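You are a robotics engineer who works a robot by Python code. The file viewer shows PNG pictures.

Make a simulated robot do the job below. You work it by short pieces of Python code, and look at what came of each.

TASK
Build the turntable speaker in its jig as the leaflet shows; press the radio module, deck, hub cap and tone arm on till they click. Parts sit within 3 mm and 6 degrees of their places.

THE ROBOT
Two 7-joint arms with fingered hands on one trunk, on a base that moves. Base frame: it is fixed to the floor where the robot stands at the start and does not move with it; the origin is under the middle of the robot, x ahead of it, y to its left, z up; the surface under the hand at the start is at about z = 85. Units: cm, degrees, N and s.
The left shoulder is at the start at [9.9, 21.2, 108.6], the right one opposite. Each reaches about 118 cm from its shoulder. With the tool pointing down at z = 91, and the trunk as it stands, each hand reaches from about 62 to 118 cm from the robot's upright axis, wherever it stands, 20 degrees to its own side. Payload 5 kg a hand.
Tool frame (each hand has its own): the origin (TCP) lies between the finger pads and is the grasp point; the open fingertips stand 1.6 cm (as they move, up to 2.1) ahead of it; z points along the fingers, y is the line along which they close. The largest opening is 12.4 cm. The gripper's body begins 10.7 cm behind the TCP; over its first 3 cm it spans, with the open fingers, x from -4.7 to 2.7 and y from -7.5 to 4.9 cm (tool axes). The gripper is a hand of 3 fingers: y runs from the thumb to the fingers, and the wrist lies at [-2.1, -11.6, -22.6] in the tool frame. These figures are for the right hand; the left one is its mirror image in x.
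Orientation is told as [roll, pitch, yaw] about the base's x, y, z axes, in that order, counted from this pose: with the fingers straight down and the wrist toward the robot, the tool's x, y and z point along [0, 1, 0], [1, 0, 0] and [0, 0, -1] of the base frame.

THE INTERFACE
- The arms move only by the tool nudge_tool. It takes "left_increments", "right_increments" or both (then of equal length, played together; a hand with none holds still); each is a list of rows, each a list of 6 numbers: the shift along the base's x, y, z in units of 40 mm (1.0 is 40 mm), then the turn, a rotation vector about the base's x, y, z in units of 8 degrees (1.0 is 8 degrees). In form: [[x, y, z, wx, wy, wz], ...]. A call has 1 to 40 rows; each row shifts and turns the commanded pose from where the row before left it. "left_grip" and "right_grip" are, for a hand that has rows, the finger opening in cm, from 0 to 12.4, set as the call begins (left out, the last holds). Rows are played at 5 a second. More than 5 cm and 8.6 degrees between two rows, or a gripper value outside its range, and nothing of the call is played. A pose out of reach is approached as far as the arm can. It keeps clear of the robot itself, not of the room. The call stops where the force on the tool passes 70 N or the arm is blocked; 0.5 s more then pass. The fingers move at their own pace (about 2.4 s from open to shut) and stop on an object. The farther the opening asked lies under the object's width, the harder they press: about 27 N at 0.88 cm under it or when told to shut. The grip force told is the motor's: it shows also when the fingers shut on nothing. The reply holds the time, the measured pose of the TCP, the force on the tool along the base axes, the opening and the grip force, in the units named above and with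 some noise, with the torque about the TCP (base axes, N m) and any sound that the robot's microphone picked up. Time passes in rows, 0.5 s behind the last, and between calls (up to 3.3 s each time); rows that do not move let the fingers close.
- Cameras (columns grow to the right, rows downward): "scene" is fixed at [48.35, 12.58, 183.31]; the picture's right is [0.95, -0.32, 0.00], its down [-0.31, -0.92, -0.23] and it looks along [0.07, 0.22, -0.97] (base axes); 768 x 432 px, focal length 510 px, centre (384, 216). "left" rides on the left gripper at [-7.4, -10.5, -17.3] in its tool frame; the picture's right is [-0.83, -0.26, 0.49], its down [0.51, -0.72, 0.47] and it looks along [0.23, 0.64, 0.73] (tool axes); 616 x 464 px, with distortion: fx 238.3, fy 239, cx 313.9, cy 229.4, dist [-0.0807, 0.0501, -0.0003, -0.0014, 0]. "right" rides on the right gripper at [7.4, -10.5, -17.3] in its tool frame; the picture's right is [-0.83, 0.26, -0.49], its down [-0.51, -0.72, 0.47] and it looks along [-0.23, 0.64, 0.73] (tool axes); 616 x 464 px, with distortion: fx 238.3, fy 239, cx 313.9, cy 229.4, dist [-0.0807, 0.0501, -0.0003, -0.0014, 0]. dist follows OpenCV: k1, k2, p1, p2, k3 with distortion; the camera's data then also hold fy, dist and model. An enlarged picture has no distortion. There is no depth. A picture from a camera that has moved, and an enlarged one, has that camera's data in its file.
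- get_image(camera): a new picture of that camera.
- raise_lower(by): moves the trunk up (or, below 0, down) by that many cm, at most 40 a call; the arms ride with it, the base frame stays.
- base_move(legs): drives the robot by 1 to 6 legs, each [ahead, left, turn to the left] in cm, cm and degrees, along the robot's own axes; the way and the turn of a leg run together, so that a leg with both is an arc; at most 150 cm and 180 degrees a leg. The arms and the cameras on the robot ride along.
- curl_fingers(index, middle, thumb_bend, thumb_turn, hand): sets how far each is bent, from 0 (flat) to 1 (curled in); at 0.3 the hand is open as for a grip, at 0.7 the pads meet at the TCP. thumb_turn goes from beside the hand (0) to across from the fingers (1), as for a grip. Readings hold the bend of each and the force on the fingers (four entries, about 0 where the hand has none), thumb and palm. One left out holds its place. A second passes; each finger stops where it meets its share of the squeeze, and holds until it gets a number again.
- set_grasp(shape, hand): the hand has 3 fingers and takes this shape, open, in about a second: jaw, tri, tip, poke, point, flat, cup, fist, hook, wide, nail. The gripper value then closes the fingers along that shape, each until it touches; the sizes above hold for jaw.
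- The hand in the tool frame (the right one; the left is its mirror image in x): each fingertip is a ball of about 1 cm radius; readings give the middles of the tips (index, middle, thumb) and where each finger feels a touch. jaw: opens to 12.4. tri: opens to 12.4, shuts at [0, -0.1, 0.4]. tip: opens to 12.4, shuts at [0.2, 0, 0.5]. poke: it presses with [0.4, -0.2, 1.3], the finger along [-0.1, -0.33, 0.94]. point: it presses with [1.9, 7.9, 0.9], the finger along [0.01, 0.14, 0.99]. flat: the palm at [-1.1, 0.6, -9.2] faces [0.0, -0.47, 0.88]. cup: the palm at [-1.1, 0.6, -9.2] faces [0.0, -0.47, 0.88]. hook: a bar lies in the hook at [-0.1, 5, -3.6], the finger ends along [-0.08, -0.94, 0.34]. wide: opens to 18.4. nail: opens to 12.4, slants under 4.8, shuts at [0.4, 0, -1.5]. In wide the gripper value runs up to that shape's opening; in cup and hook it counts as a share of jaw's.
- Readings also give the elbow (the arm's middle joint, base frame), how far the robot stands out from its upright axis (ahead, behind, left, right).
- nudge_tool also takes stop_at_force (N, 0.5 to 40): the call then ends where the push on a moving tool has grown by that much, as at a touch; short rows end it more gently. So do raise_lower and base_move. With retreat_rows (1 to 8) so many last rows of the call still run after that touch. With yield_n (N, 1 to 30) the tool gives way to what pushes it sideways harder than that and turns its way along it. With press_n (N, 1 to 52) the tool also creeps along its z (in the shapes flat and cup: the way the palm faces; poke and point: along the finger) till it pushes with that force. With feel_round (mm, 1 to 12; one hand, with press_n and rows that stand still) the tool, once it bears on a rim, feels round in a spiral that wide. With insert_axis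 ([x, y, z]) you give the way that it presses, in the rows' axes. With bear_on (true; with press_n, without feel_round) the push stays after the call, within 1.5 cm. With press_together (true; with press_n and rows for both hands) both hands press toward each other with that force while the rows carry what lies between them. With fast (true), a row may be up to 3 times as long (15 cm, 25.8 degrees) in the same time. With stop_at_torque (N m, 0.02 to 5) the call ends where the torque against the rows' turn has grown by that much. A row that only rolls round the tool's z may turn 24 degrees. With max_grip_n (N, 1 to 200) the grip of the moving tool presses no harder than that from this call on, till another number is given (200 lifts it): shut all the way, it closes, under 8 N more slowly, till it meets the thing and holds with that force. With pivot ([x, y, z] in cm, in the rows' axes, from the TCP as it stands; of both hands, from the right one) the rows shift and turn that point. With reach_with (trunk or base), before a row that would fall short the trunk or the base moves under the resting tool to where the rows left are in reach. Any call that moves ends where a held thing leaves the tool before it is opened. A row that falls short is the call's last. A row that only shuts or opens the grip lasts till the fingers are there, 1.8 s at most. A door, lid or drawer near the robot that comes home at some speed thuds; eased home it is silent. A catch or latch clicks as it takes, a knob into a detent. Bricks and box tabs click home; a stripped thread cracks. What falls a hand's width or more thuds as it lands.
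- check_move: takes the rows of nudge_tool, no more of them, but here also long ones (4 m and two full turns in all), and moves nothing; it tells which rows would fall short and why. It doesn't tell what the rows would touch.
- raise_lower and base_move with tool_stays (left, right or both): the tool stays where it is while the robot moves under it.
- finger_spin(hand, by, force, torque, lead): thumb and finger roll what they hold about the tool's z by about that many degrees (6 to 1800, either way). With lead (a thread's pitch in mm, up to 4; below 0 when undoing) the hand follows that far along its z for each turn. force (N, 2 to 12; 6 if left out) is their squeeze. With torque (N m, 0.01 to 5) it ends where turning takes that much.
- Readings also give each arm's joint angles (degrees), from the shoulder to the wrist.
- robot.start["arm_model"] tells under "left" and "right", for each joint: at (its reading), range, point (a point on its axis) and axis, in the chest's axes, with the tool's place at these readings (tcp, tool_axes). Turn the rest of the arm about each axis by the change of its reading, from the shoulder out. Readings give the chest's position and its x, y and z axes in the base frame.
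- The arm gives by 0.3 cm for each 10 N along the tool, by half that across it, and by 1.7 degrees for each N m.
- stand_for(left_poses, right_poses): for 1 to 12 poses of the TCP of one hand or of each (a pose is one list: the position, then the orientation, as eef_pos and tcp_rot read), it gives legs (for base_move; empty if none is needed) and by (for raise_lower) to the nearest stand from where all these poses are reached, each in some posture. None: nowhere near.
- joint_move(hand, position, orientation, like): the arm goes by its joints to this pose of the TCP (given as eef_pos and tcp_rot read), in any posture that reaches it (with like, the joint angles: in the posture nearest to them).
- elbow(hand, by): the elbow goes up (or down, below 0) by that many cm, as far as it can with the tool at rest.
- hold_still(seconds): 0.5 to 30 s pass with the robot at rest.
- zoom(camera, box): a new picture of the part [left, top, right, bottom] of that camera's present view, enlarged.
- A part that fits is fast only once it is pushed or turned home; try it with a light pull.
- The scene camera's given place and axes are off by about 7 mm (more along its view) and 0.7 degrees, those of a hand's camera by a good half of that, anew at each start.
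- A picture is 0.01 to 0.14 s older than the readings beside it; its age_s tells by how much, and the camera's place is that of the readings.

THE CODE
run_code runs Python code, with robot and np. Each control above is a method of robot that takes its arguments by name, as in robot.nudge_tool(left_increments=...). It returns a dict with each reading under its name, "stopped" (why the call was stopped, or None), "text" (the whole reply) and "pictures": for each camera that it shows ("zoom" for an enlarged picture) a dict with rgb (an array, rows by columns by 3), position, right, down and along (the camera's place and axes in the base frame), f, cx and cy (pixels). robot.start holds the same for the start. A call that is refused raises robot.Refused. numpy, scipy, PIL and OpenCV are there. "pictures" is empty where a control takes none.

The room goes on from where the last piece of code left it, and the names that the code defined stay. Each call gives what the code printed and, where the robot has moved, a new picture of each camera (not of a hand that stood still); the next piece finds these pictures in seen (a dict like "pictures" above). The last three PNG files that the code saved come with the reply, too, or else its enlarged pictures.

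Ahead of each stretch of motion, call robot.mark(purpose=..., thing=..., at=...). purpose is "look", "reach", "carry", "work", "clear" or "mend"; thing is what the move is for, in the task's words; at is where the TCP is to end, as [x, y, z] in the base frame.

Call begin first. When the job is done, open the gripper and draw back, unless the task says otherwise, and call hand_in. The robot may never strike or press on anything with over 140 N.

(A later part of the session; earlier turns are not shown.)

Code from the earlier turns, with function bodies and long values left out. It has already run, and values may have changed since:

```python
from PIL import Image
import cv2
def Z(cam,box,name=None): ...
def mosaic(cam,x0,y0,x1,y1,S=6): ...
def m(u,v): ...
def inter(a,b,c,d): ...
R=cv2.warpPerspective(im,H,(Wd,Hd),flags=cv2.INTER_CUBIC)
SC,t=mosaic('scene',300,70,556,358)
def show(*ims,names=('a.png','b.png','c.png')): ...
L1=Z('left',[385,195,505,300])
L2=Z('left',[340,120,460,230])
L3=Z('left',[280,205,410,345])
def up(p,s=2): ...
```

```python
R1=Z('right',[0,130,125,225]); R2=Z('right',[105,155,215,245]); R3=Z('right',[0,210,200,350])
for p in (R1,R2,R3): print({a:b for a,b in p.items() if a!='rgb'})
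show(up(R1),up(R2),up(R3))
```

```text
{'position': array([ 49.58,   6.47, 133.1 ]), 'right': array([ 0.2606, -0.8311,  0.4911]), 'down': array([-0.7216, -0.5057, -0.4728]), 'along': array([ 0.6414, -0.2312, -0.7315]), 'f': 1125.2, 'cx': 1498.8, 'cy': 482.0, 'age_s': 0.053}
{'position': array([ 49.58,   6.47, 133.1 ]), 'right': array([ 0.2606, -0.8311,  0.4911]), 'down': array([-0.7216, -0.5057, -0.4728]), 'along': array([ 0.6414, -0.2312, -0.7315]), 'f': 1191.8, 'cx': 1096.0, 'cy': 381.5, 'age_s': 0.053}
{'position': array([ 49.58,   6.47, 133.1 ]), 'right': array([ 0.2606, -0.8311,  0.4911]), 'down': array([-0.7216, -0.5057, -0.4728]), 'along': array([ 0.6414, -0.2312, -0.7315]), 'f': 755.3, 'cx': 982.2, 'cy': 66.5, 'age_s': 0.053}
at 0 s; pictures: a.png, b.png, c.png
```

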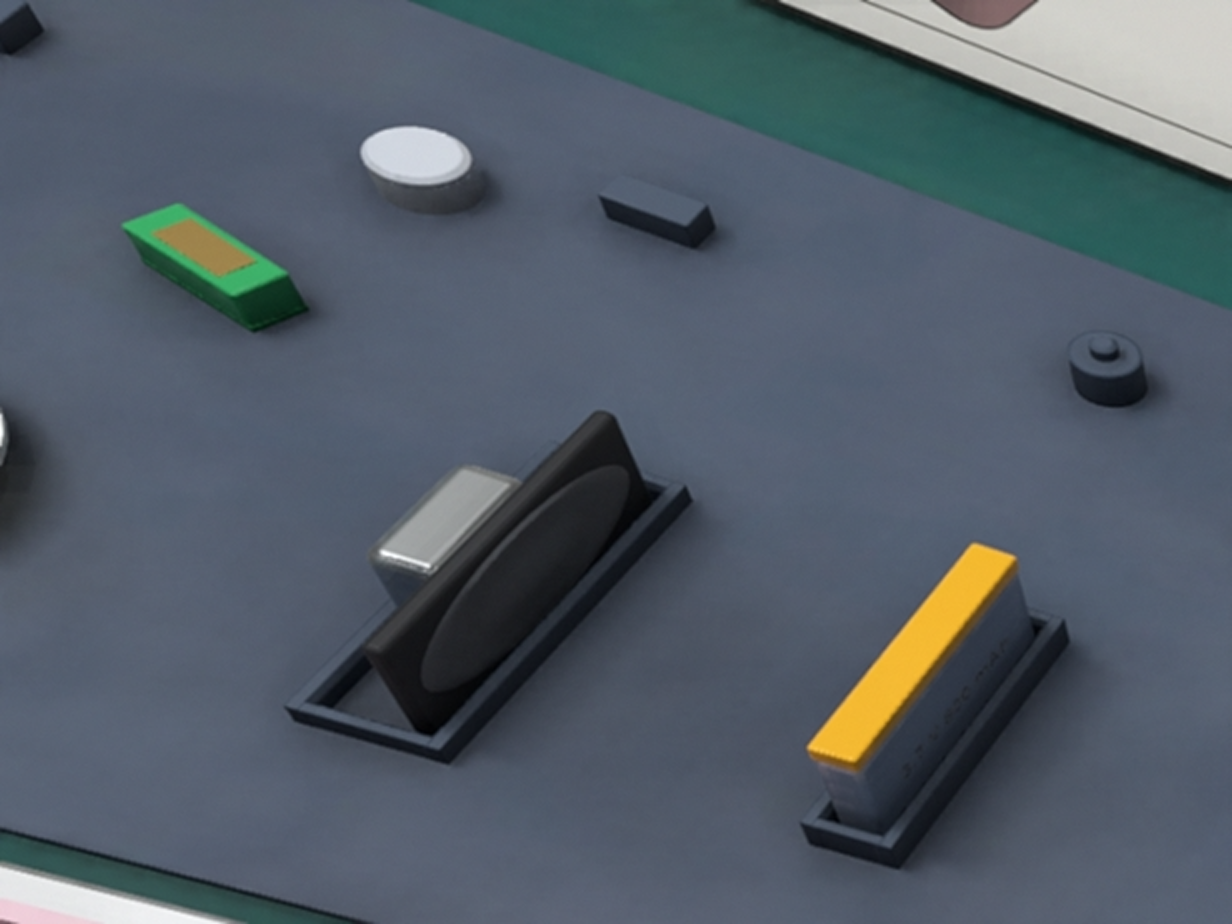

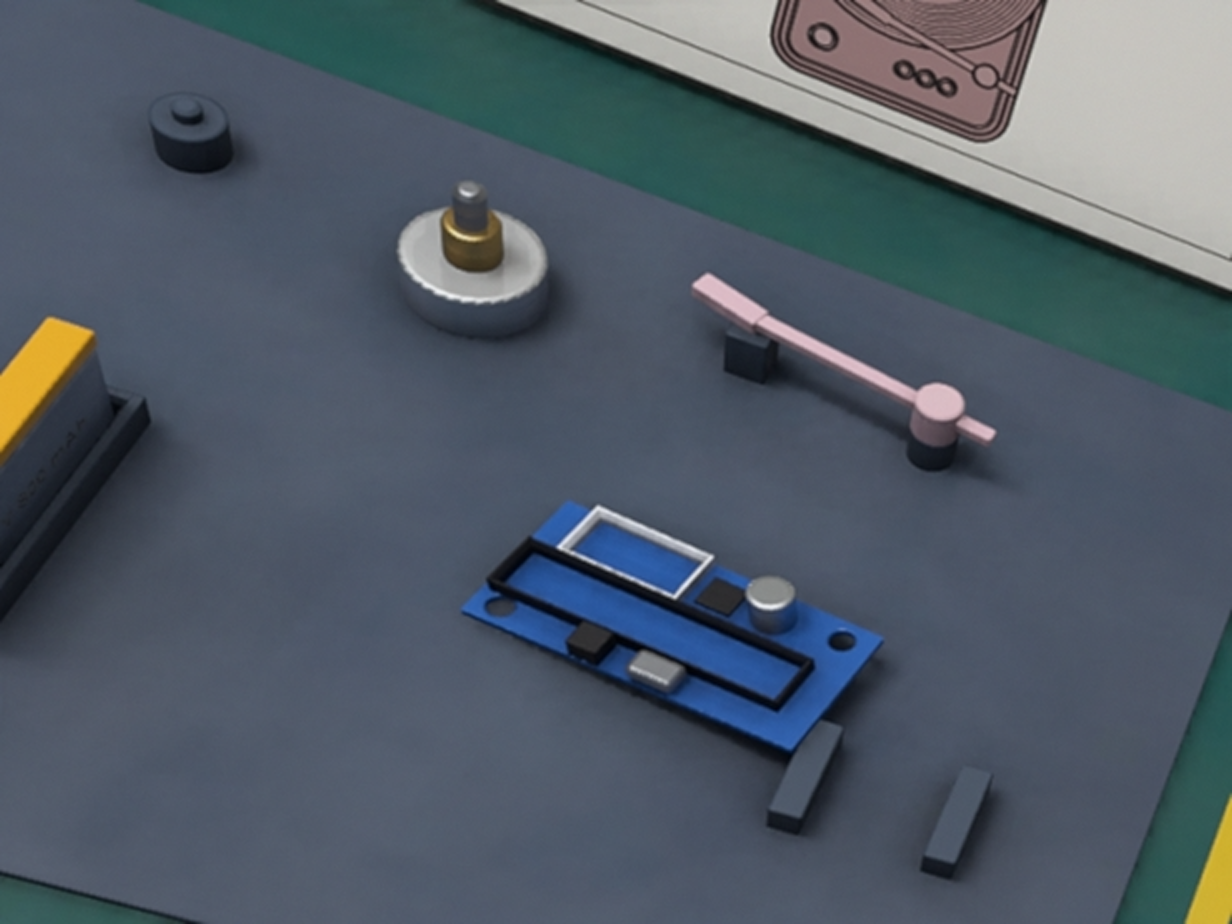

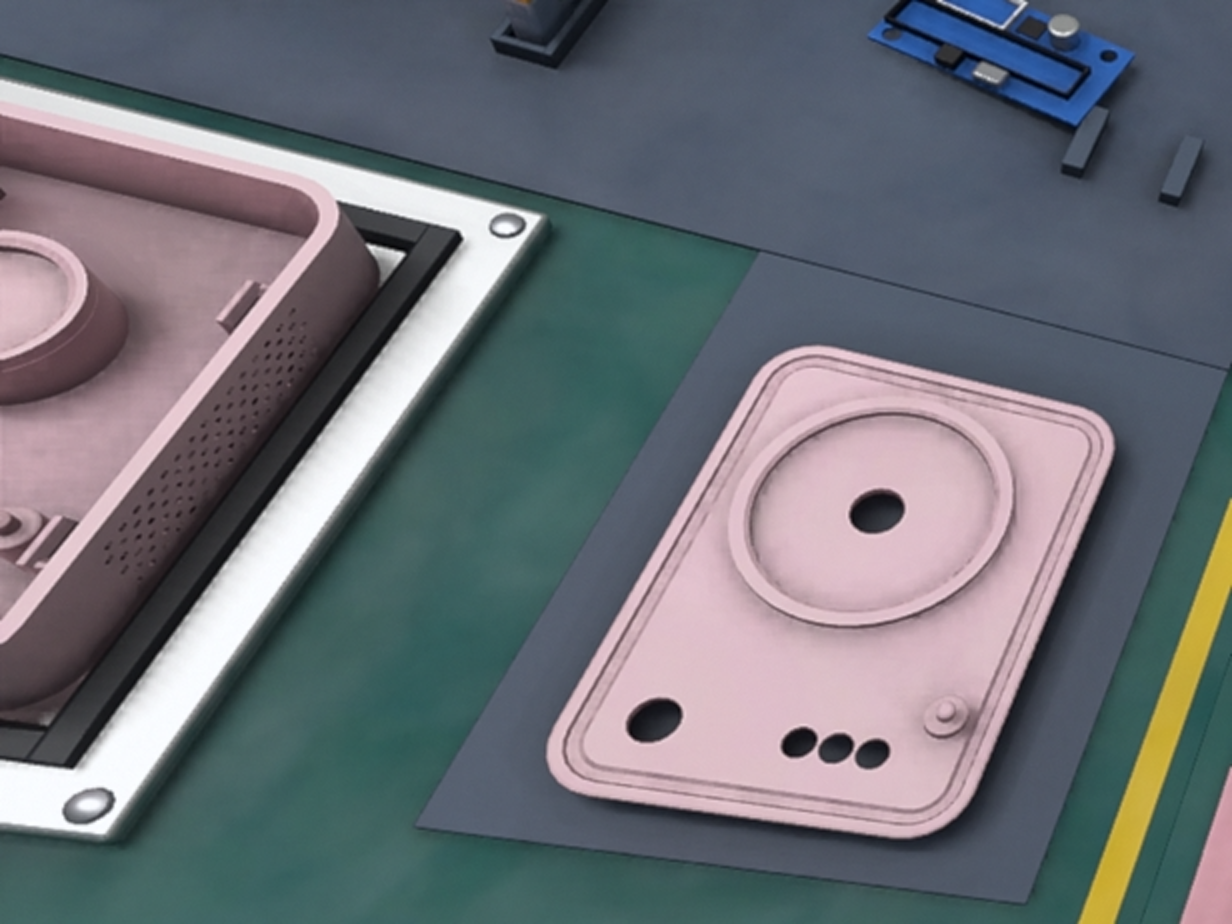

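```python
import time
from scipy.spatial.transform import Rotation as Rot
from scipy.optimize import least_squares
from scipy import ndimage as ndi
np.set_printoptions(precision=3,suppress=True,linewidth=160)
A=np.array
CORR={c:np.zeros(6) for c in ('scene','left','right')}
VIEWS={}
def orth(M):
    U,_,Vt=np.linalg.svd(M); return U@Vt
def nomR(p): return orth(np.c_[p['right'],p['down'],p['along']])
def pose(v,corr=None):
    c=(corr or CORR)[v['cam']]+v.get('d',0)
    R=v['Rn']@Rot.from_rotvec(np.radians(c[3:])).as_matrix()
    return R@v['Rv'], v['pn']+v['Rn']@c[:3]
def proj(v,P,corr=None):
    R,p=pose(v,corr); Q=(np.atleast_2d(P)-p)@R
    uv=np.c_[v['f']*Q[:,0]/Q[:,2]+v['cx'],v['f']*Q[:,1]/Q[:,2]+v['cy']]
    return uv if np.ndim(P)>1 else uv[0]
def ray(v,uv):
    R,p=pose(v); d=R@A([(uv[0]-v['cx'])/v['f'],(uv[1]-v['cy'])/v['f'],1]); return p,d/np.linalg.norm(d)
def onz(v,uv,z):
    p,d=ray(v,uv); return p+d*(z-p[2])/d[2]
def tri(*obs):
    M=np.zeros((3,3));b=np.zeros(3)
    for v,uv in obs:
        p,d=ray(v,uv); w=(v['f']/np.linalg.norm(p-A([60,30,86])))**0
        N=np.eye(3)-np.outer(d,d); M+=w*N; b+=w*N@p
    P=np.linalg.solve(M,b)
    return P,[np.round(proj(v,P)-A(uv),1) for v,uv in obs]
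def rawproj(cam,q):
    x,y=q[:,0]/q[:,2],q[:,1]/q[:,2]
    if cam=='scene': return np.c_[509.45*x+384,509.45*y+216]
    r2=x*x+y*y;k1,k2,p1,p2=-0.0807,0.0501,-0.0003,-0.0014
    s=1+k1*r2+k2*r2*r2
    return np.c_[238.3*(x*s+2*p1*x*y+p2*(r2+2*x*x))+313.9,239*(y*s+p1*(r2+2*y*y)+2*p2*x*y)+229.4]
def look(cam,target,half,name=None,size=1000,upv=(1,0.2,0),aspect=1.0):
    """virtual pinhole view aimed at target, stitched from 6x enlargements"""
    W,H=(768,432) if cam=='scene' else (616,464)
    p0=Z(cam,[W/2-W/12,H/2-H/12,W/2+W/12,H/2+H/12])
    v=dict(cam=cam,Rn=nomR(p0),pn=A(p0['position'],float),Rv=np.eye(3))
    R,p=pose(v); a=A(target,float)-p; D=np.linalg.norm(a); a/=D
    u=A(upv,float) if cam=='scene' else A([0,0,1.])
    r=np.cross(a,u); r/=np.linalg.norm(r); d=np.cross(a,r)
    v['Rv']=R.T@np.c_[r,d,a]; w=int(size*aspect); h=size
    v['f']=size/2*D/half; v['cx']=w/2; v['cy']=h/2
    uu,vv=np.meshgrid(np.arange(w)+.5,np.arange(h)+.5)
    q=np.stack([(uu-v['cx'])/v['f'],(vv-v['cy'])/v['f'],np.ones_like(uu)],-1).reshape(-1,3)@v['Rv'].T
    raw=rawproj(cam,q[::97]); ok=(q[::97,2]>0)&(raw[:,0]>-5)&(raw[:,0]<W+5)&(raw[:,1]>-5)&(raw[:,1]<H+5); raw=raw[ok]
    lo=np.maximum(raw.min(0)-2,0); hi=np.minimum(raw.max(0)+2,[W,H])
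    tw,th=W/6,H/6
    def starts(l,h_,t,M):
        n=max(1,int(np.ceil((h_-l-t)/(t*0.8)))+1)
        s=[(l+h_-t)/2] if n==1 else np.linspace(l,h_-t,n)
        return [float(np.clip(x,0,M-t-1e-3)) for x in s]
    acc=np.zeros((h,w,3),np.float32); ws=np.zeros((h,w),np.float32)
    for y in starts(lo[1],hi[1],th,H):
        for x in starts(lo[0],hi[0],tw,W):
            if not ((raw[:,0]>x-3)&(raw[:,0]<x+tw+3)&(raw[:,1]>y-3)&(raw[:,1]<y+th+3)).any(): continue
            t=Z(cam,[x,y,x+tw,y+th])
            mx=(t['f']*q[:,0]/q[:,2]+t['cx']-.5).reshape(h,w).astype(np.float32); my=(t['f']*q[:,1]/q[:,2]+t['cy']-.5).reshape(h,w).astype(np.float32)
            wt=np.clip(np.minimum(np.minimum(mx-1,W-2-mx),np.minimum(my-1,H-2-my)),0,40)
            acc+=cv2.remap(t['rgb'],mx,my,cv2.INTER_CUBIC).astype(np.float32)*wt[...,None]; ws+=wt
    v['rgb']=np.clip(acc/np.maximum(ws,1e-6)[...,None],0,255).astype(np.uint8)
    if name: VIEWS[name]=v
    return v
t0=time.time()
S0=look('scene',[64,33,85],25,'S0',size=1700,aspect=1.3)
print(time.time()-t0)
L0=look('left',[62,31,85],19,'L0',size=1400,aspect=1.45)
R0=look('right',[62,28,85],17,'R0',size=1400,aspect=1.45)
print(time.time()-t0)
show(S0,L0,R0)
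```

```text
38.21236968040466
85.72385740280151
at 0 s; pictures: none, as the robot has not moved
```

View /workdir/runs/start0/a.png

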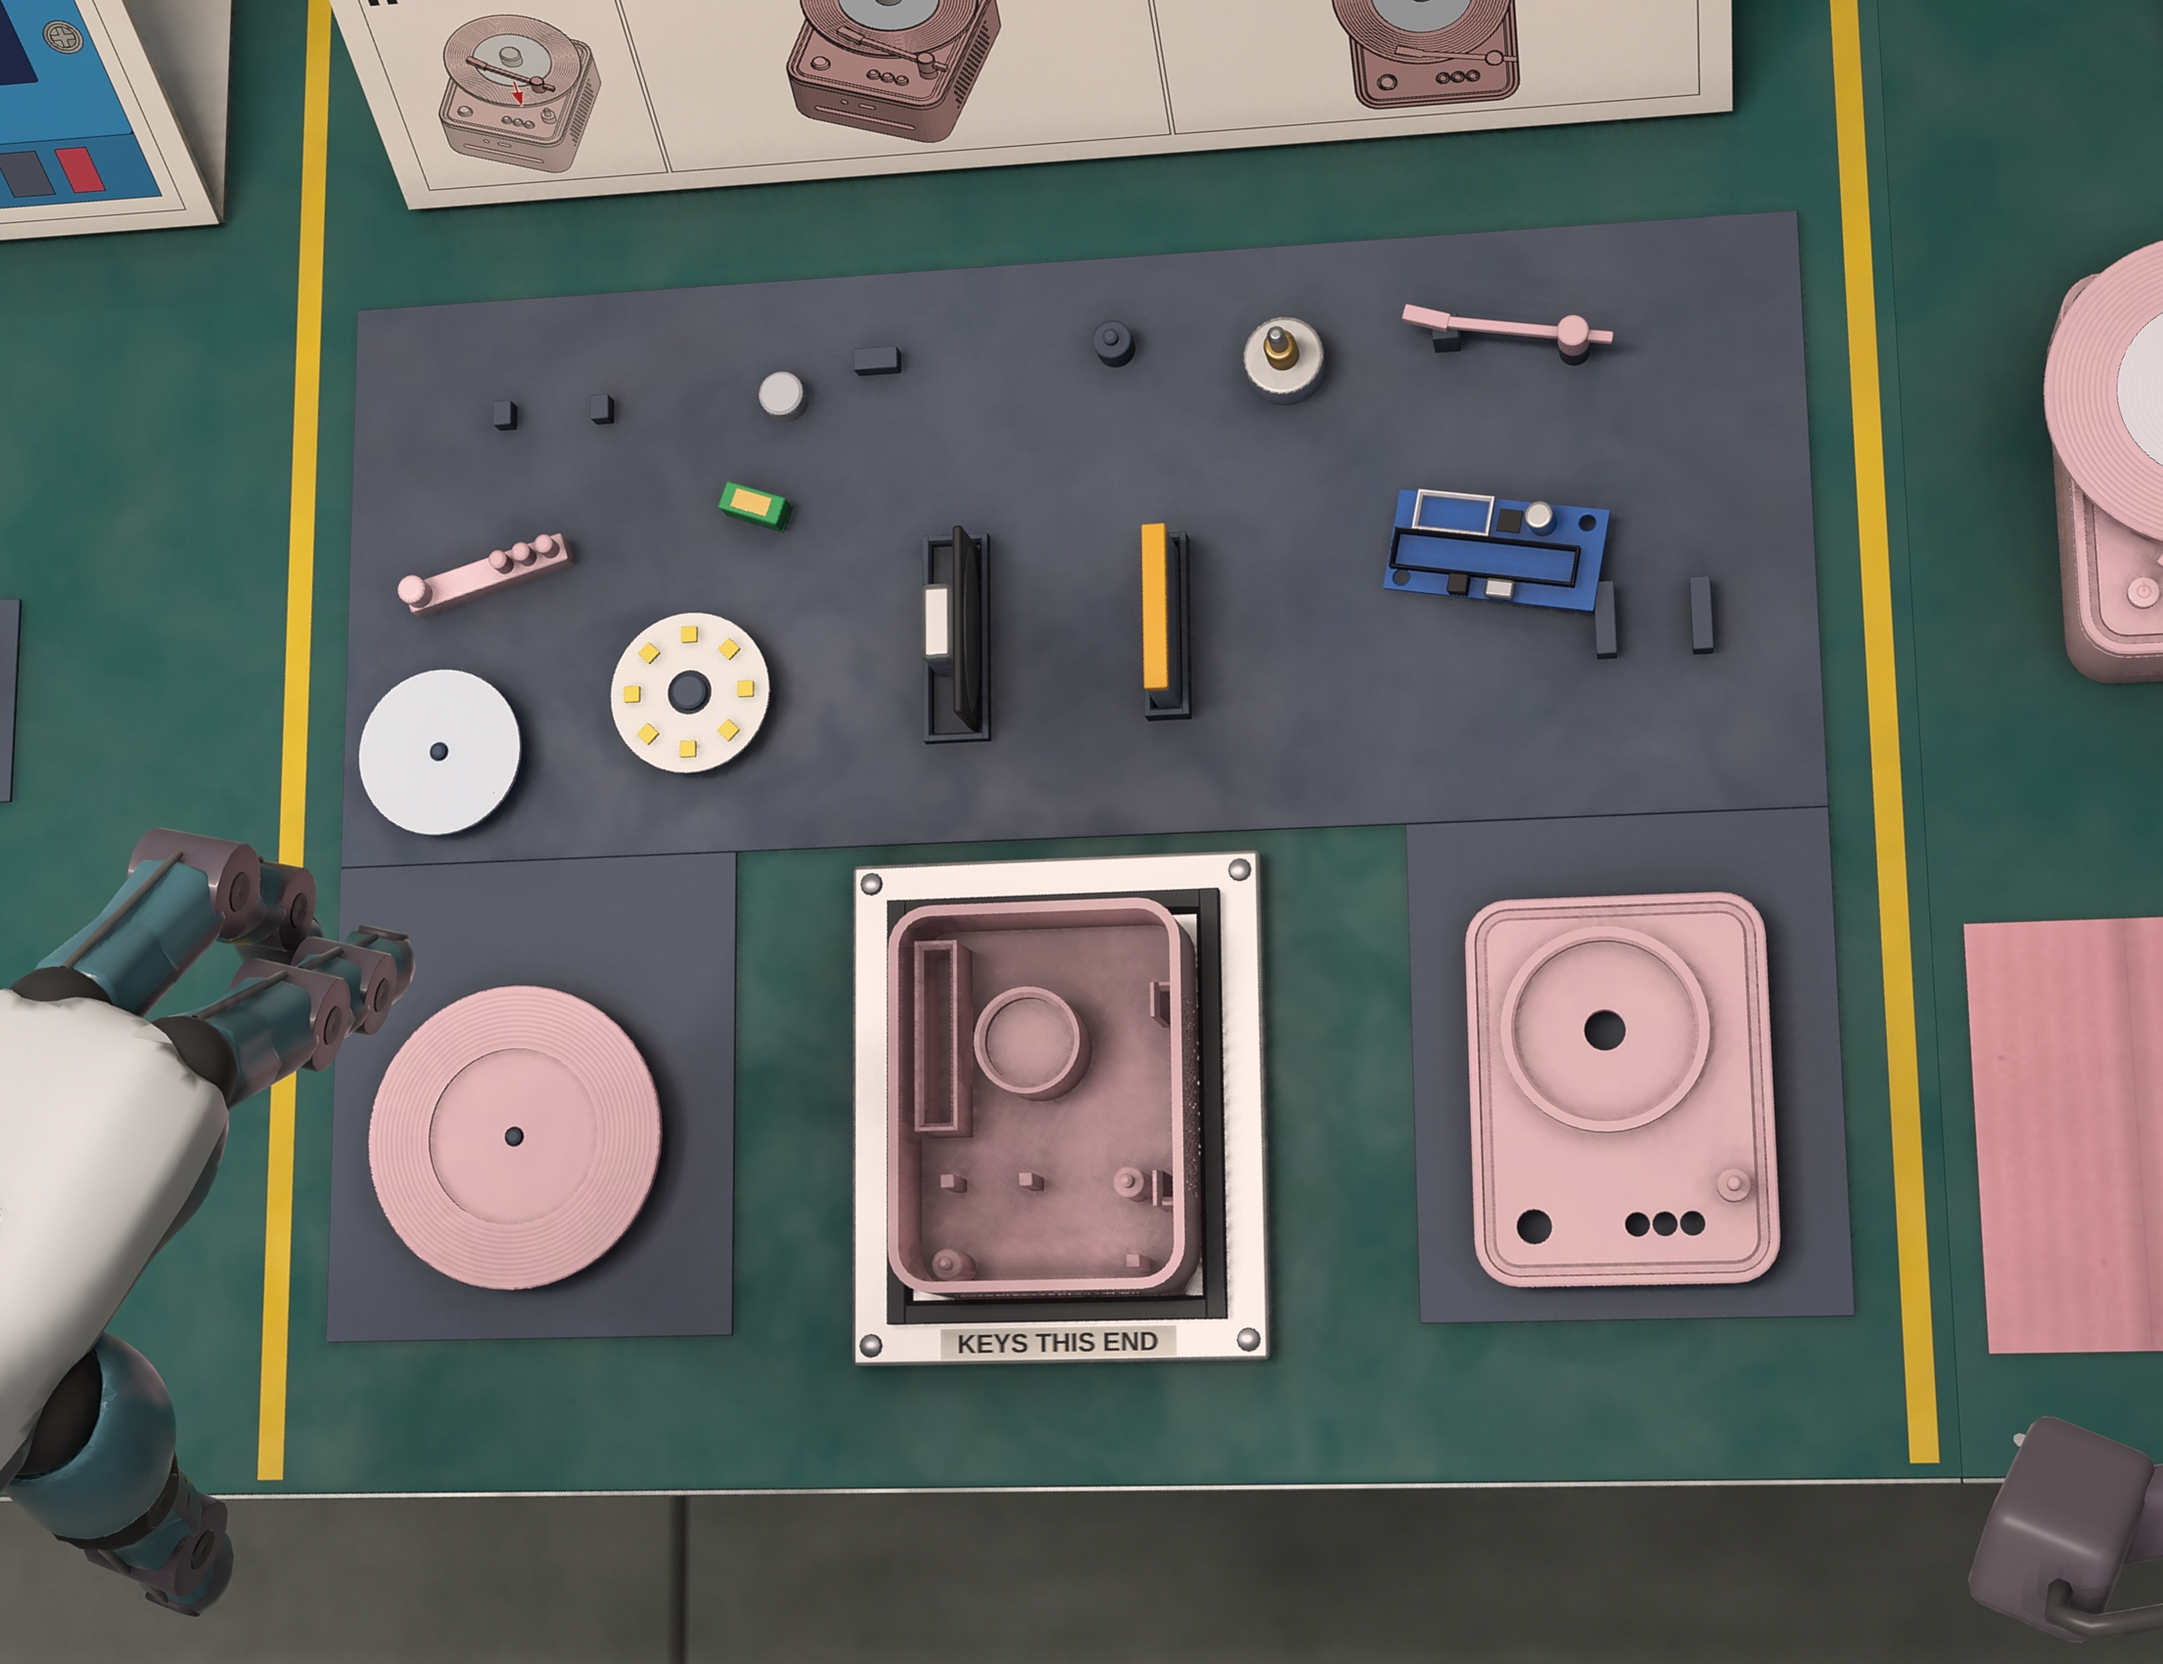

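View /workdir/runs/start0/b.png

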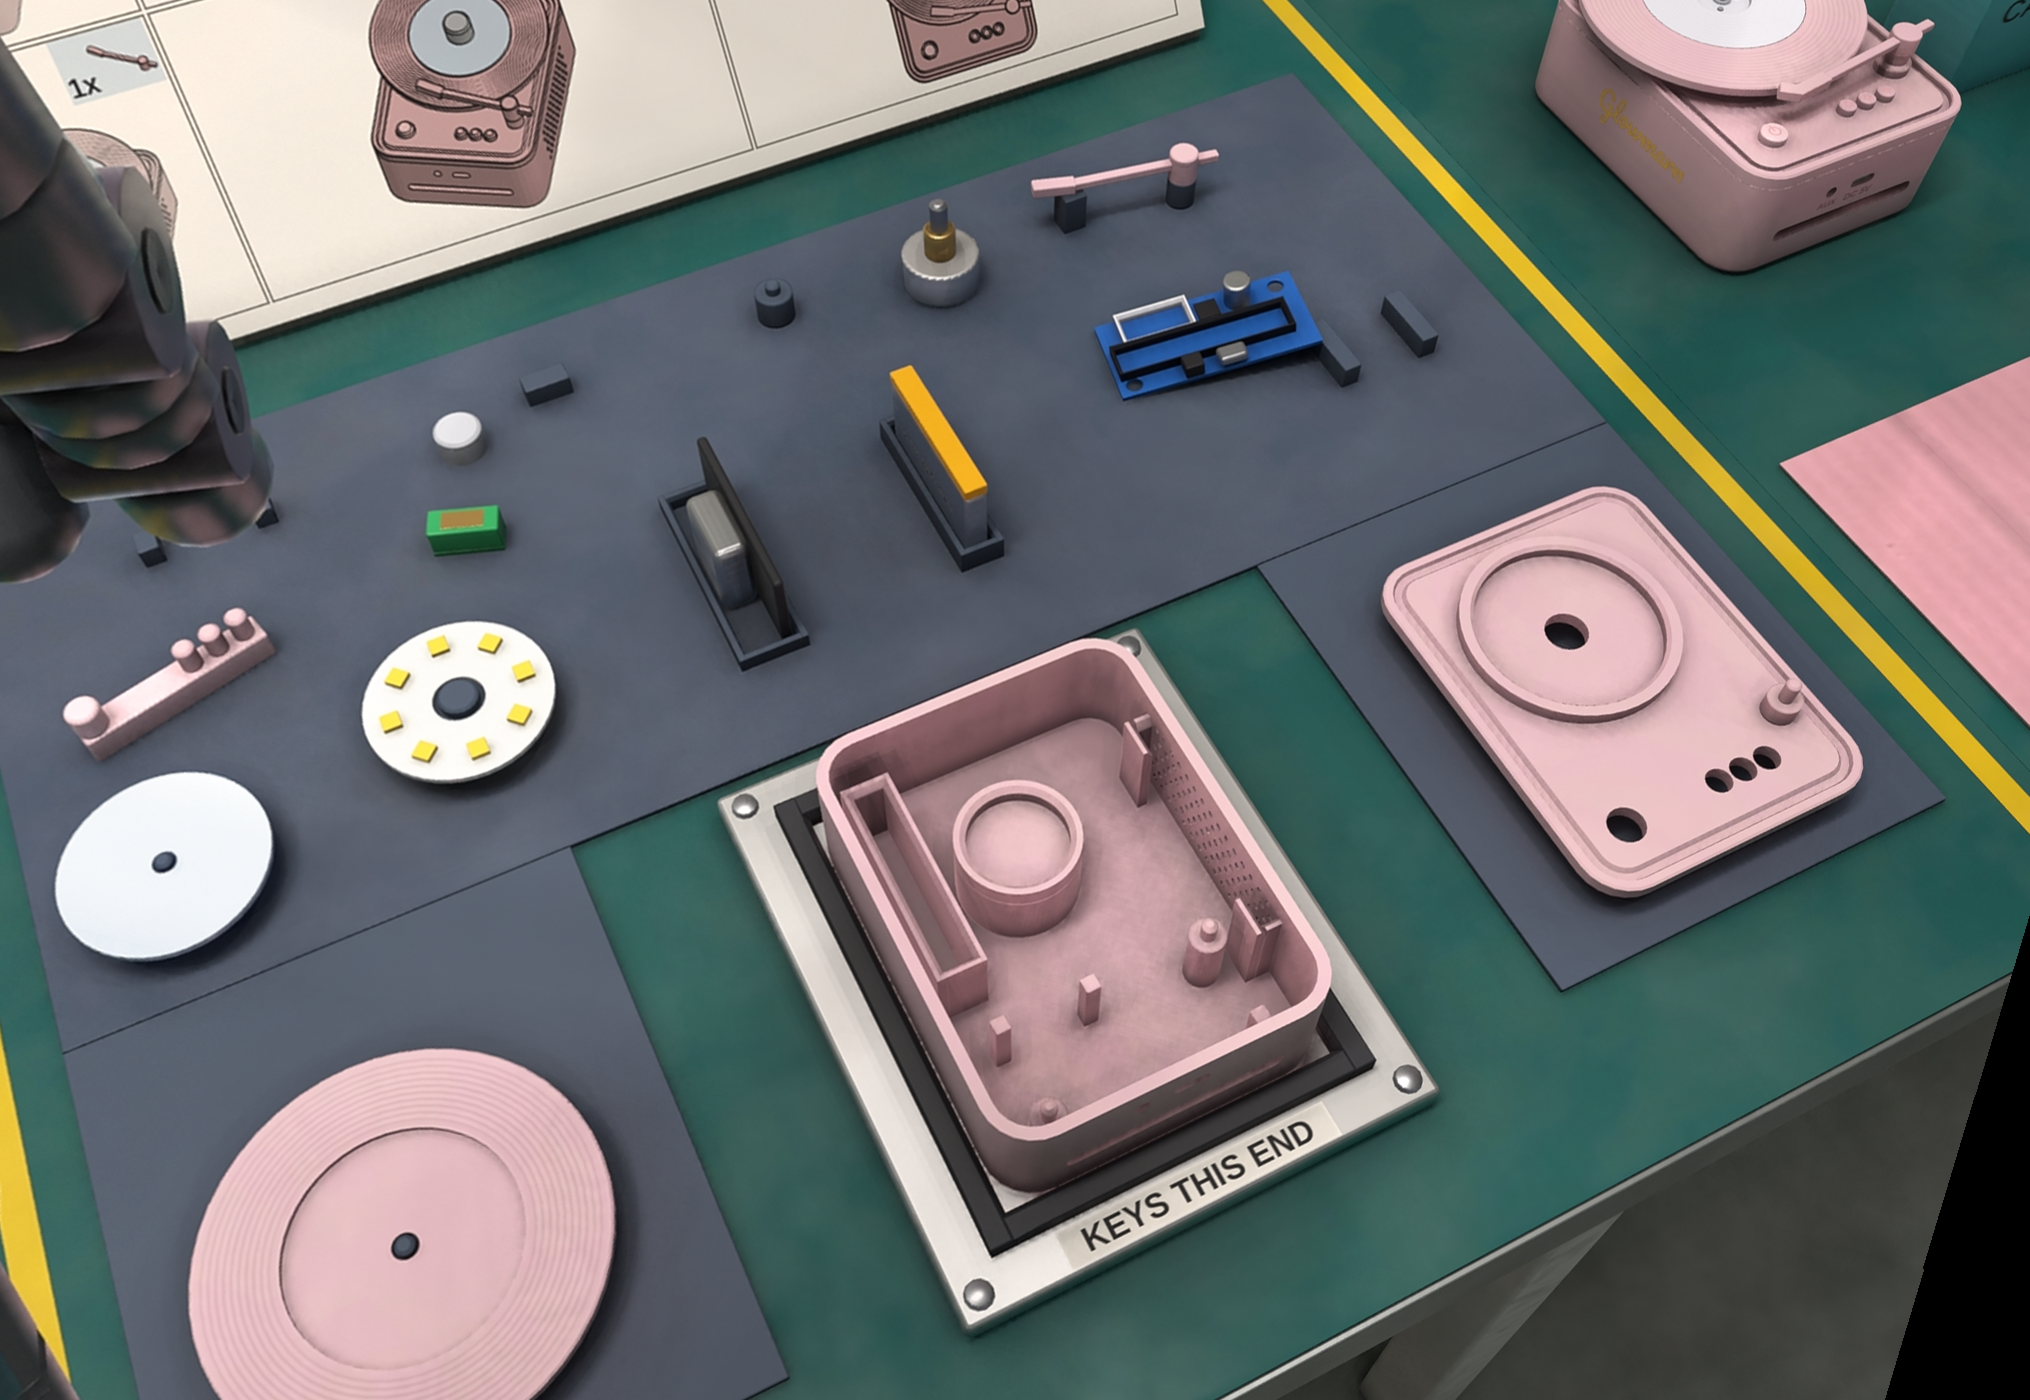

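View /workdir/runs/start0/c.png

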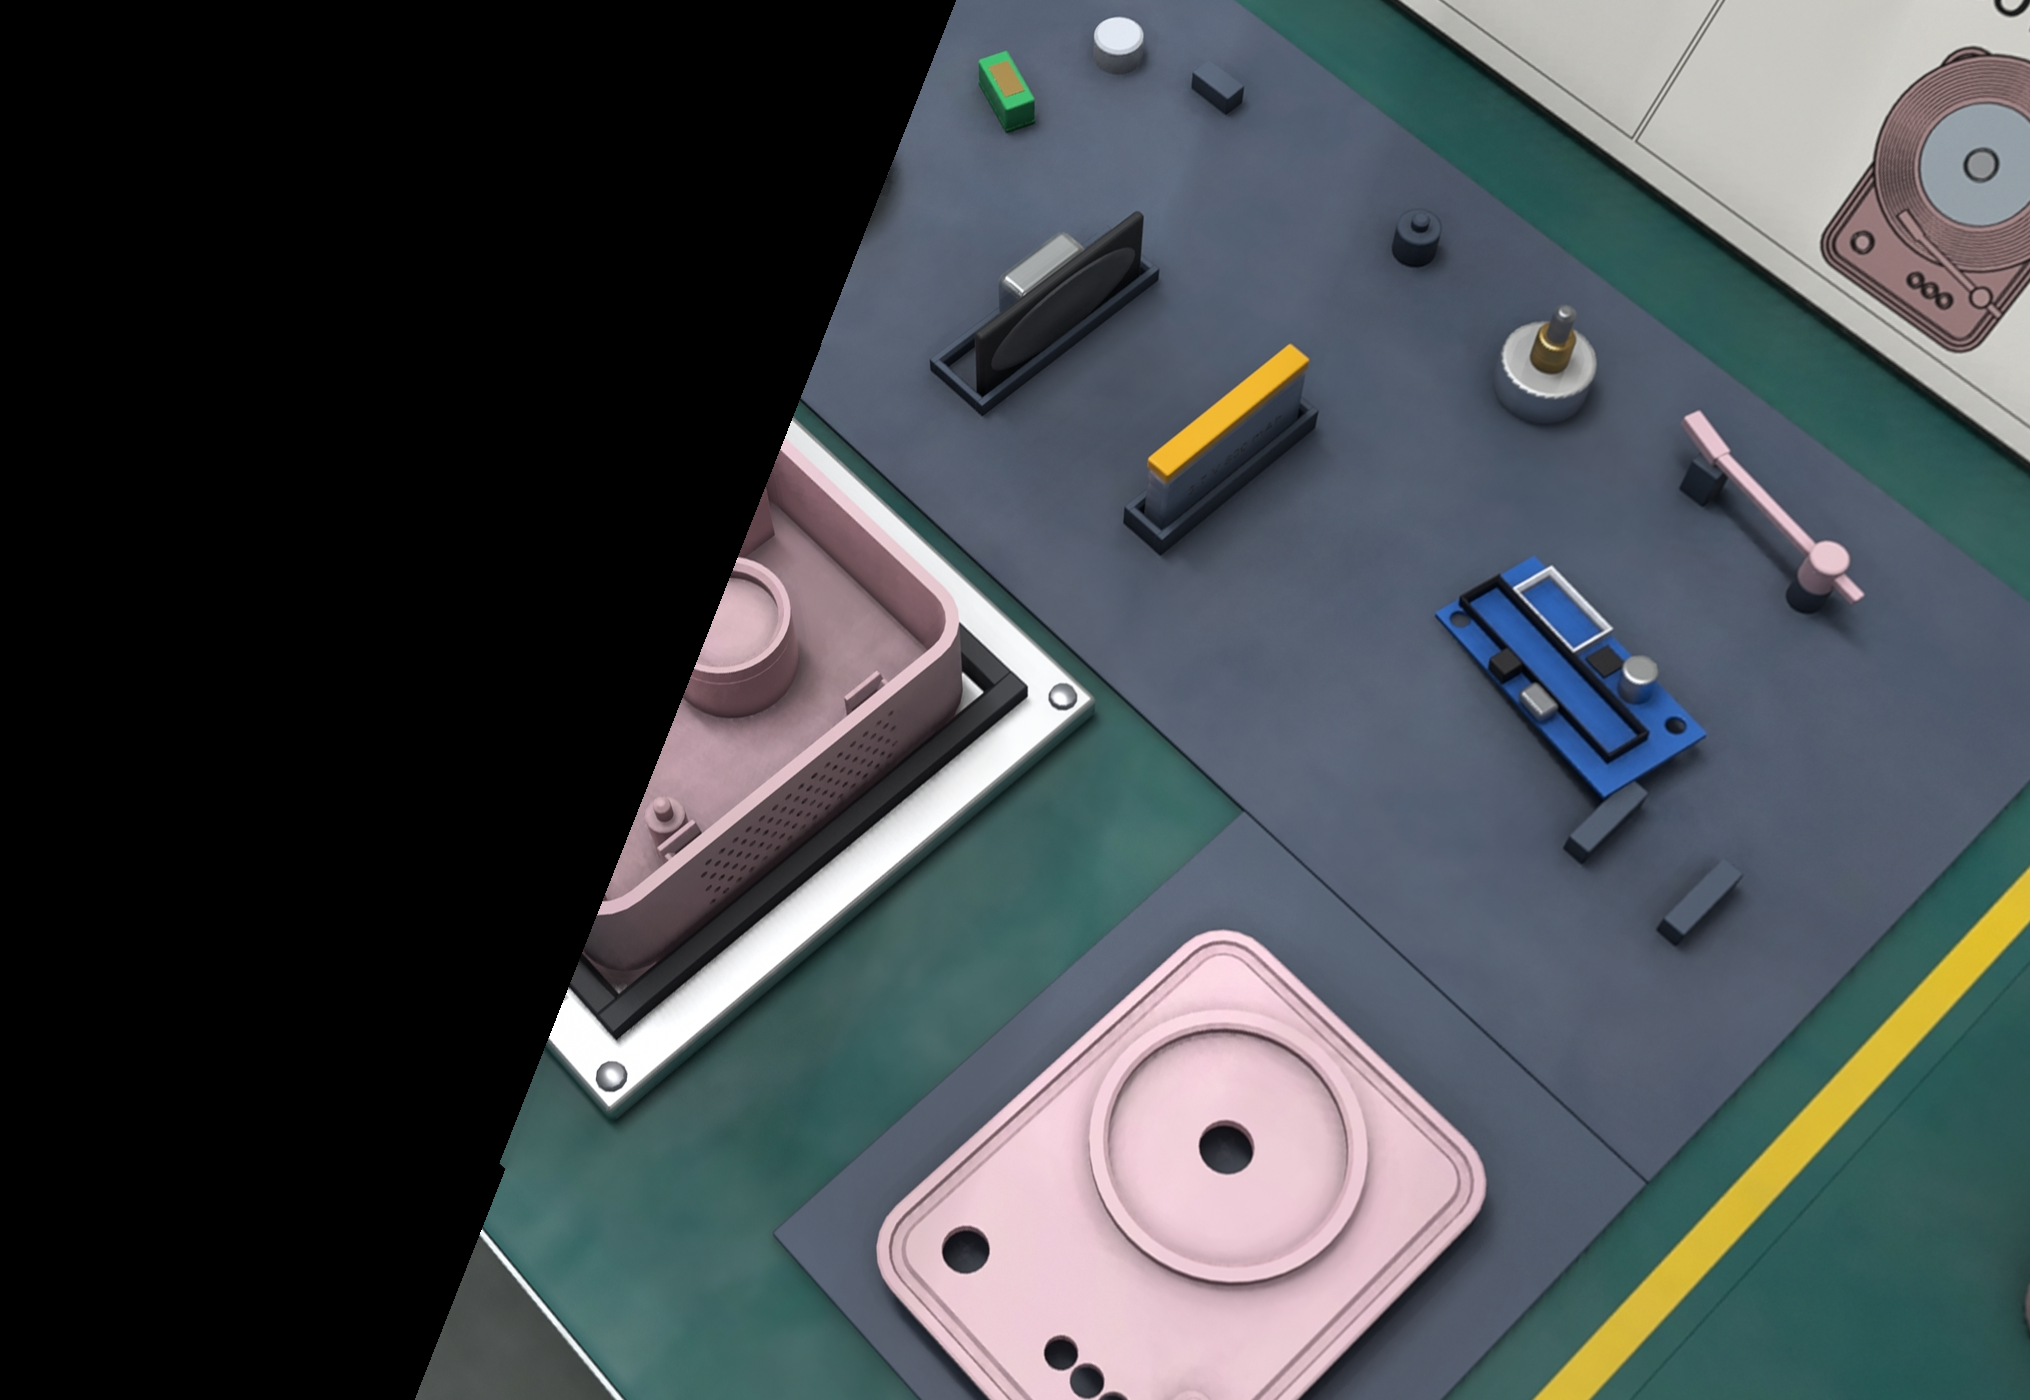

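```python
k=1700/1680
OBS={}
def ob(name,**kw):
    for vn,uv in kw.items():
        uv=A(uv,float)
        if vn=='S': vn='S0'; uv=uv*k
        OBS.setdefault(name,{})[vn]=uv
ob('M1',S=(1814,213),L0=(1291,74))
ob('M2',S=(1845,814),L0=(1605,424),R0=(1647,1184))
ob('M3',S=(1420,832),L0=(1256,567),R0=(1244,812))
ob('M4',S=(1434,1335),L0=(1562,991),R0=(775,1233))
ob('M5',S=(1872,1328),L0=(1945,800))
ob('M6',S=(744,860),L0=(571,847))
ob('M7',S=(345,876),L0=(63,1052))
ob('M8',S=(739,1347),L0=(789,1379))
ob('stl',S=(880,892),L0=(745,806))
ob('str',S=(1251,878),R0=(1063,696))
ob('sbl',S=(879,1358),L0=(979,1294))
ob('sbr',S=(1260,1352),L0=(1408,1079),R0=(611,1076))
ob('dbig',S=(1620.5,1040),L0=(1566,632),R0=(1226,1147))
ob('dknob',S=(1549.5,1238),L0=(1626,825),R0=(966,1249))
ob('dh1',S=(1653,1236),L0=(1718,781),R0=(1061,1352))
ob('cap',S=(789,397),L0=(458,429),R0=(1118,36))
ob('armp',S=(1588,332),L0=(1183,155),R0=(1829,558))
ob('bh1',S=(1602,528),L0=(1276,286),R0=(1675,725))
ob('bh2',S=(1415,582),L0=(1135,385),R0=(1460,619))
ob('lj',S=(1183,135),L0=(753,149),R0=(1635,140))
ob('plat',S=(519,1147.5),L0=(405,1246))
ob('label',S=(443,759),L0=(164,861))
ob('led',S=(696,698),L0=(459,698))
ob('bcap',S=(1553,520),L0=(1236,282),R0=(1640,670))
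ob('rad',S=(758,506),L0=(462,519),R0=(1007,78))
PTS={}
def BA(flat=('M1','M2','M3','M4','M5','M6','M7','M8'),free=(),sig=1.0,verbose=True,extra=None):
    names=list(OBS); cams=['scene','left','right']
    P0=A([tri(*[(VIEWS[a],b) for a,b in OBS[n].items()])[0] for n in names])
    x0=np.r_[np.concatenate([CORR[c] for c in cams]),np.zeros(6*len(free)),P0.ravel()]
    nf=len(free)
    def res(x):
        corr={c:x[6*i:6*i+6] for i,c in enumerate(cams)}; P=x[18+6*nf:].reshape(-1,3); r=[]
        for i,fv in enumerate(free):
            VIEWS[fv]['d']=x[18+6*i:24+6*i]; r+=list(x[18+6*i:24+6*i]/A([.03,.03,.03,.05,.05,.05]))
        for n,p in zip(names,P):
            for a,b in OBS[n].items(): r+=list((proj(VIEWS[a],p,corr)-b)/sig)
        r+=list(corr['scene']/A([.5,.5,.9,.5,.5,.5]))
        for c in ('left','right'): r+=list(corr[c]/A([.25,.25,.35,.25,.25,.25]))
        z=A([P[names.index(n),2] for n in flat]); r+=list((z-z.mean())/0.02)
        if extra: r+=list(extra(dict(zip(names,P)),corr))
        return A(r)
    s=least_squares(res,x0,loss='soft_l1',f_scale=2); res(s.x)
    for i,c in enumerate(cams): CORR[c]=s.x[6*i:6*i+6].copy()
    PTS.update(dict(zip(names,s.x[18+6*nf:].reshape(-1,3))))
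    cov=np.linalg.inv(s.jac.T@s.jac); sd=np.sqrt(np.diag(cov))
    print(CORR, 'sd',sd[:18], 'pt sd',sd[18+6*nf:].reshape(-1,3).mean(0))
    if verbose:
        for n in names: print(n,PTS[n],{a:np.round(proj(VIEWS[a],PTS[n])-b,1).tolist() for a,b in OBS[n].items()})
BA()
```

```text
{'scene': array([ 0.035,  0.195, -0.892, -0.364, -0.408, -0.815]), 'left': array([ 0.12 , -0.011,  0.149,  0.088,  0.01 , -0.281]), 'right': array([-0.098, -0.092, -0.172, -0.371,  0.036,  0.231])} sd [0.332 0.337 0.55  0.211 0.204 0.192 0.211 0.227 0.251 0.129 0.149 0.156 0.229 0.193 0.255 0.181 0.16  0.167] pt sd [0.355 0.264 0.531]
M1 [85.896 14.98  84.596] {'S0': [-0.1, -0.3], 'L0': [0.2, 0.5]}
M2 [67.948 10.925 84.589] {'S0': [0.3, 0.0], 'L0': [0.6, 0.0], 'R0': [-0.2, -0.7]}
M3 [65.208 22.958 84.591] {'S0': [-0.5, 0.3], 'L0': [0.6, 0.2], 'R0': [0.5, -0.4]}
M4 [50.838 19.687 84.592] {'S0': [0.7, -0.2], 'L0': [-0.4, -0.5], 'R0': [-0.8, 0.2]}
M5 [53.527  7.662 84.597] {'S0': [0.4, 0.1], 'L0': [-0.4, 0.2]}
M6 [60.667 43.079 84.594] {'S0': [-0.1, -0.1], 'L0': [0.1, 0.1]}
M7 [57.878 55.61  84.598] {'S0': [-0.2, -1.0], 'L0': [0.4, 0.8]}
M8 [46.252 39.848 84.59 ] {'S0': [-0.2, 0.9], 'L0': [-0.2, -0.6]}
stl [60.388 38.478 85.309] {'S0': [-0.2, -0.1], 'L0': [0.2, 0.1]}
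str [62.847 27.495 85.356] {'S0': [0.2, -0.3], 'R0': [-0.3, 0.0]}
sbl [46.845 35.42  85.324] {'S0': [0.1, 0.1], 'L0': [-0.1, -0.1]}
sbr [49.312 24.439 85.339] {'S0': [0.3, 0.2], 'L0': [0.0, 0.2], 'R0': [0.1, -0.4]}
dbig [60.063 16.007 86.084] {'S0': [-0.4, -0.2], 'L0': [0.4, 0.3], 'R0': [0.2, -0.0]}
dknob [54.134 16.933 86.088] {'S0': [-0.5, -0.3], 'L0': [0.2, 0.0], 'R0': [0.1, 0.3]}
dh1 [54.772 14.099 86.091] {'S0': [-0.3, -0.5], 'L0': [0.3, 0.2], 'R0': [-0.1, 0.2]}
cap [75.001 44.708 85.554] {'S0': [-0.2, 0.6], 'L0': [-0.2, 0.1], 'R0': [0.7, -0.1]}
armp [80.521 20.766 86.536] {'S0': [-0.4, 0.6], 'L0': [-0.5, -0.3], 'R0': [0.5, 0.3]}
bh1 [74.95  19.308 85.636] {'S0': [0.3, 0.3], 'L0': [-0.5, -0.2], 'R0': [-0.0, 0.0]}
bh2 [72.586 24.531 84.904] {'S0': [-0.3, 0.6], 'L0': [-0.3, -0.2], 'R0': [0.5, 0.1]}
lj [85.222 34.22  85.582] {'S0': [0.5, -0.8], 'L0': [0.3, 0.1], 'R0': [-1.0, -0.1]}
plat [50.689 47.514 85.933] {'S0': [-0.1, -0.0], 'L0': [0.1, 0.0]}
label [61.845 52.796 85.96 ] {'S0': [-0.0, -0.0], 'L0': [0.0, 0.0]}
led [65.132 45.322 85.843] {'S0': [0.3, 0.1], 'L0': [-0.2, -0.0]}
bcap [74.801 20.726 86.259] {'S0': [0.0, -0.2], 'L0': [-0.0, -0.2], 'R0': [-0.2, 0.2]}
rad [71.401 44.827 85.708] {'S0': [0.2, 0.3], 'L0': [-0.5, -0.4], 'R0': [0.0, 0.4]}
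at 0 s; pictures: none, as the robot has not moved
```

```python
TH=np.radians(12.72)
T=dict(R=Rot.from_rotvec([0,0,TH]).as_matrix(),t=A([54.85,31.46,84.593]),s=1.0)
def toB(P): return T['s']*A(P,float)@T['R'].T+T['t']
def toL(P): return (A(P,float)-T['t'])@T['R']/T['s']
def setL(v):
    R,p=pose(v); v['R']=T['R'].T@R; v['p']=toL(p); return v
for v in (S0,L0,R0): setL(v)
def pj(v,P):
    Q=(np.atleast_2d(P)-v['p'])@v['R']
    uv=np.c_[v['f']*Q[:,0]/Q[:,2]+v['cx'],v['f']*Q[:,1]/Q[:,2]+v['cy']]
    return uv if np.ndim(P)>1 else uv[0]
def ry(v,uv):
    d=v['R']@A([(uv[0]-v['cx'])/v['f'],(uv[1]-v['cy'])/v['f'],1]); return v['p'],d/np.linalg.norm(d)
def oz(v,uv,z):
    p,d=ry(v,uv); return p+d*(z-p[2])/d[2]
def tr(*obs):
    M=np.zeros((3,3));b=np.zeros(3)
    for v,uv in obs:
        p,d=ry(v,uv); N=np.eye(3)-np.outer(d,d); M+=N; b+=N@p
    P=np.linalg.solve(M,b)
    return P,np.round([np.linalg.norm(pj(v,P)-A(uv)) for v,uv in obs],1)
def t3(n,S=None,L=None,R=None):
    o=[]
    if S: o.append((S0,A(S)*k))
    if L: o.append((L0,L))
    if R: o.append((R0,R))
    P,e=tr(*o); print(n,P,e); return P
for n in PTS: print(n,toL(PTS[n]))
t3('bat FL',(1153,530),(891,372),(1291,345)); t3('bat FR',(1176,529),(910,366),(1309,359)); t3('bat NL',(1155,695),(965,494),(1147,461)); t3('bat NR',(1179,694),(987,486),(1166,475))
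t3('spk far top',(967,532),(703,438),(1139,214)); t3('spk near top',(968,719),(778,583),(980,338))
t3('mag',(945,626),(714,520),(1043,262))
t3('motor shaft',(1287,337),(938,205),(1565,314)); t3('motor top',(1296,358),(939,255),(1549,358))
t3('pocket FL',(923,951),(841,792)); t3('pocket FR',(967,950),(884,773)); t3('pocket NL',(923,1142),(942,976)); t3('pocket NR',(967,1141),(987,957))
t3('cup',(1040,1050),(1018,838))
t3('pin R',(1137,1192),(1210,926),(663,804)); t3('pin L',(953,1276),(1049,1106))
t3('post1',(956,1192),(999,1024)); t3('post2',(1035,1190),(1089,983))
t3('knob',(416,596),(83,712)); t3('k1',(503,565),(184,649)); t3('k3',(549,549),(235,617))
t3('b FL',(1414,495),(1094,327),(1535,557)); t3('b FR',(1625,515),(1290,272),(1706,734)); t3('b NR',(1609,617),(1322,340),(1603,795)); t3('b NL',(1397,594),(1123,399),(1436,615))
t3('arm head',(1418,315),(1033,187),(1692,415)); t3('arm tail',(1628,340),(1217,154),(1858,597))
t3('deck pin',(1750,1194),(1795,685))
```

```text
M1 [ 26.655 -22.911   0.003]
M2 [  8.255 -22.915  -0.004]
M3 [  8.232 -10.574  -0.002]
M4 [ -6.506 -10.601  -0.001]
M5 [ -6.53  -22.923   0.004]
M6 [ 8.232 10.053  0.001]
M7 [ 8.271 22.891  0.005]
M8 [-6.54  10.075 -0.003]
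stl [6.947 5.626 0.716]
str [ 6.928 -5.629  0.763]
sbl [-6.937  5.625  0.731]
sbr [-6.948 -5.629  0.746]
dbig [  1.683 -16.221   1.491]
dknob [ -3.897 -14.013   1.495]
dh1 [ -3.899 -16.918   1.498]
cap [22.573  8.486  0.961]
armp [ 22.686 -16.084   1.943]
bh1 [ 16.931 -16.28    1.043]
bh2 [ 15.775 -10.664   0.311]
lj [30.234 -3.995  0.989]
plat [-0.524 16.576  1.34 ]
label [11.521 19.272  1.367]
led [13.081 11.258  1.25 ]
bcap [ 17.098 -14.864   1.666]
rad [19.088  9.394  1.115]
bat FL [17.055 -3.211  3.108] [0.9 0.5 1. ]
bat FR [17.07  -3.837  3.072] [1.1 0.6 0.6]
bat NL [12.059 -3.182  3.042] [0.6 0.8 1.3]
bat NR [12.051 -3.85   3.085] [1.1 0.4 1. ]
spk far top [17.377  2.479  2.818] [0.7 0.5 0.6]
spk near top [11.716  2.488  2.728] [1.  1.6 1. ]
mag [14.612  3.213  2.587] [0.5 1.2 0.8]
motor shaft [22.685 -7.326  3.238] [1.2 0.6 0.9]
motor top [22.723 -7.316  1.224] [0.9 1.  1.7]
pocket FL [4.658 3.694 3.465] [0.2 0.2]
pocket FR [4.711 2.468 3.324] [2.2 2.6]
pocket NL [-0.947  3.625  3.77 ] [0.6 0.7]
pocket NR [-0.889  2.425  3.481] [1.  1.2]
cup [1.715 0.328 3.2  ] [1.1 1.3]
pin R [-2.468 -2.518  3.537] [1.  0.3 1.5]
pin L [-4.746  2.806  3.648] [0.9 1.1]
post1 [-2.315  2.832  3.06 ] [0.6 0.8]
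post2 [-2.31   0.525  3.017] [0.6 0.7]
knob [16.659 20.152  1.703] [0.3 0.4]
k1 [17.493 17.349  1.724] [0.2 0.2]
k3 [17.917 15.874  1.751] [0.1 0.1]
b FL [ 18.52  -10.721   0.265] [0.5 0.7 0.7]
b FR [ 17.253 -16.96    1.091] [1.1 1.2 0.8]
b NR [ 14.232 -16.332   1.091] [1.5 0.6 1.2]
b NL [ 15.492 -10.124   0.193] [0.3 0.5 0.6]
arm head [ 23.625 -11.098   1.801] [0.2 0.5 0.7]
arm tail [ 22.425 -17.23    1.767] [0.9 0.7 1.4]
deck pin [ -2.905 -19.637   2.804] [0.2 0.2]
at 0 s; pictures: none, as the robot has not moved
```

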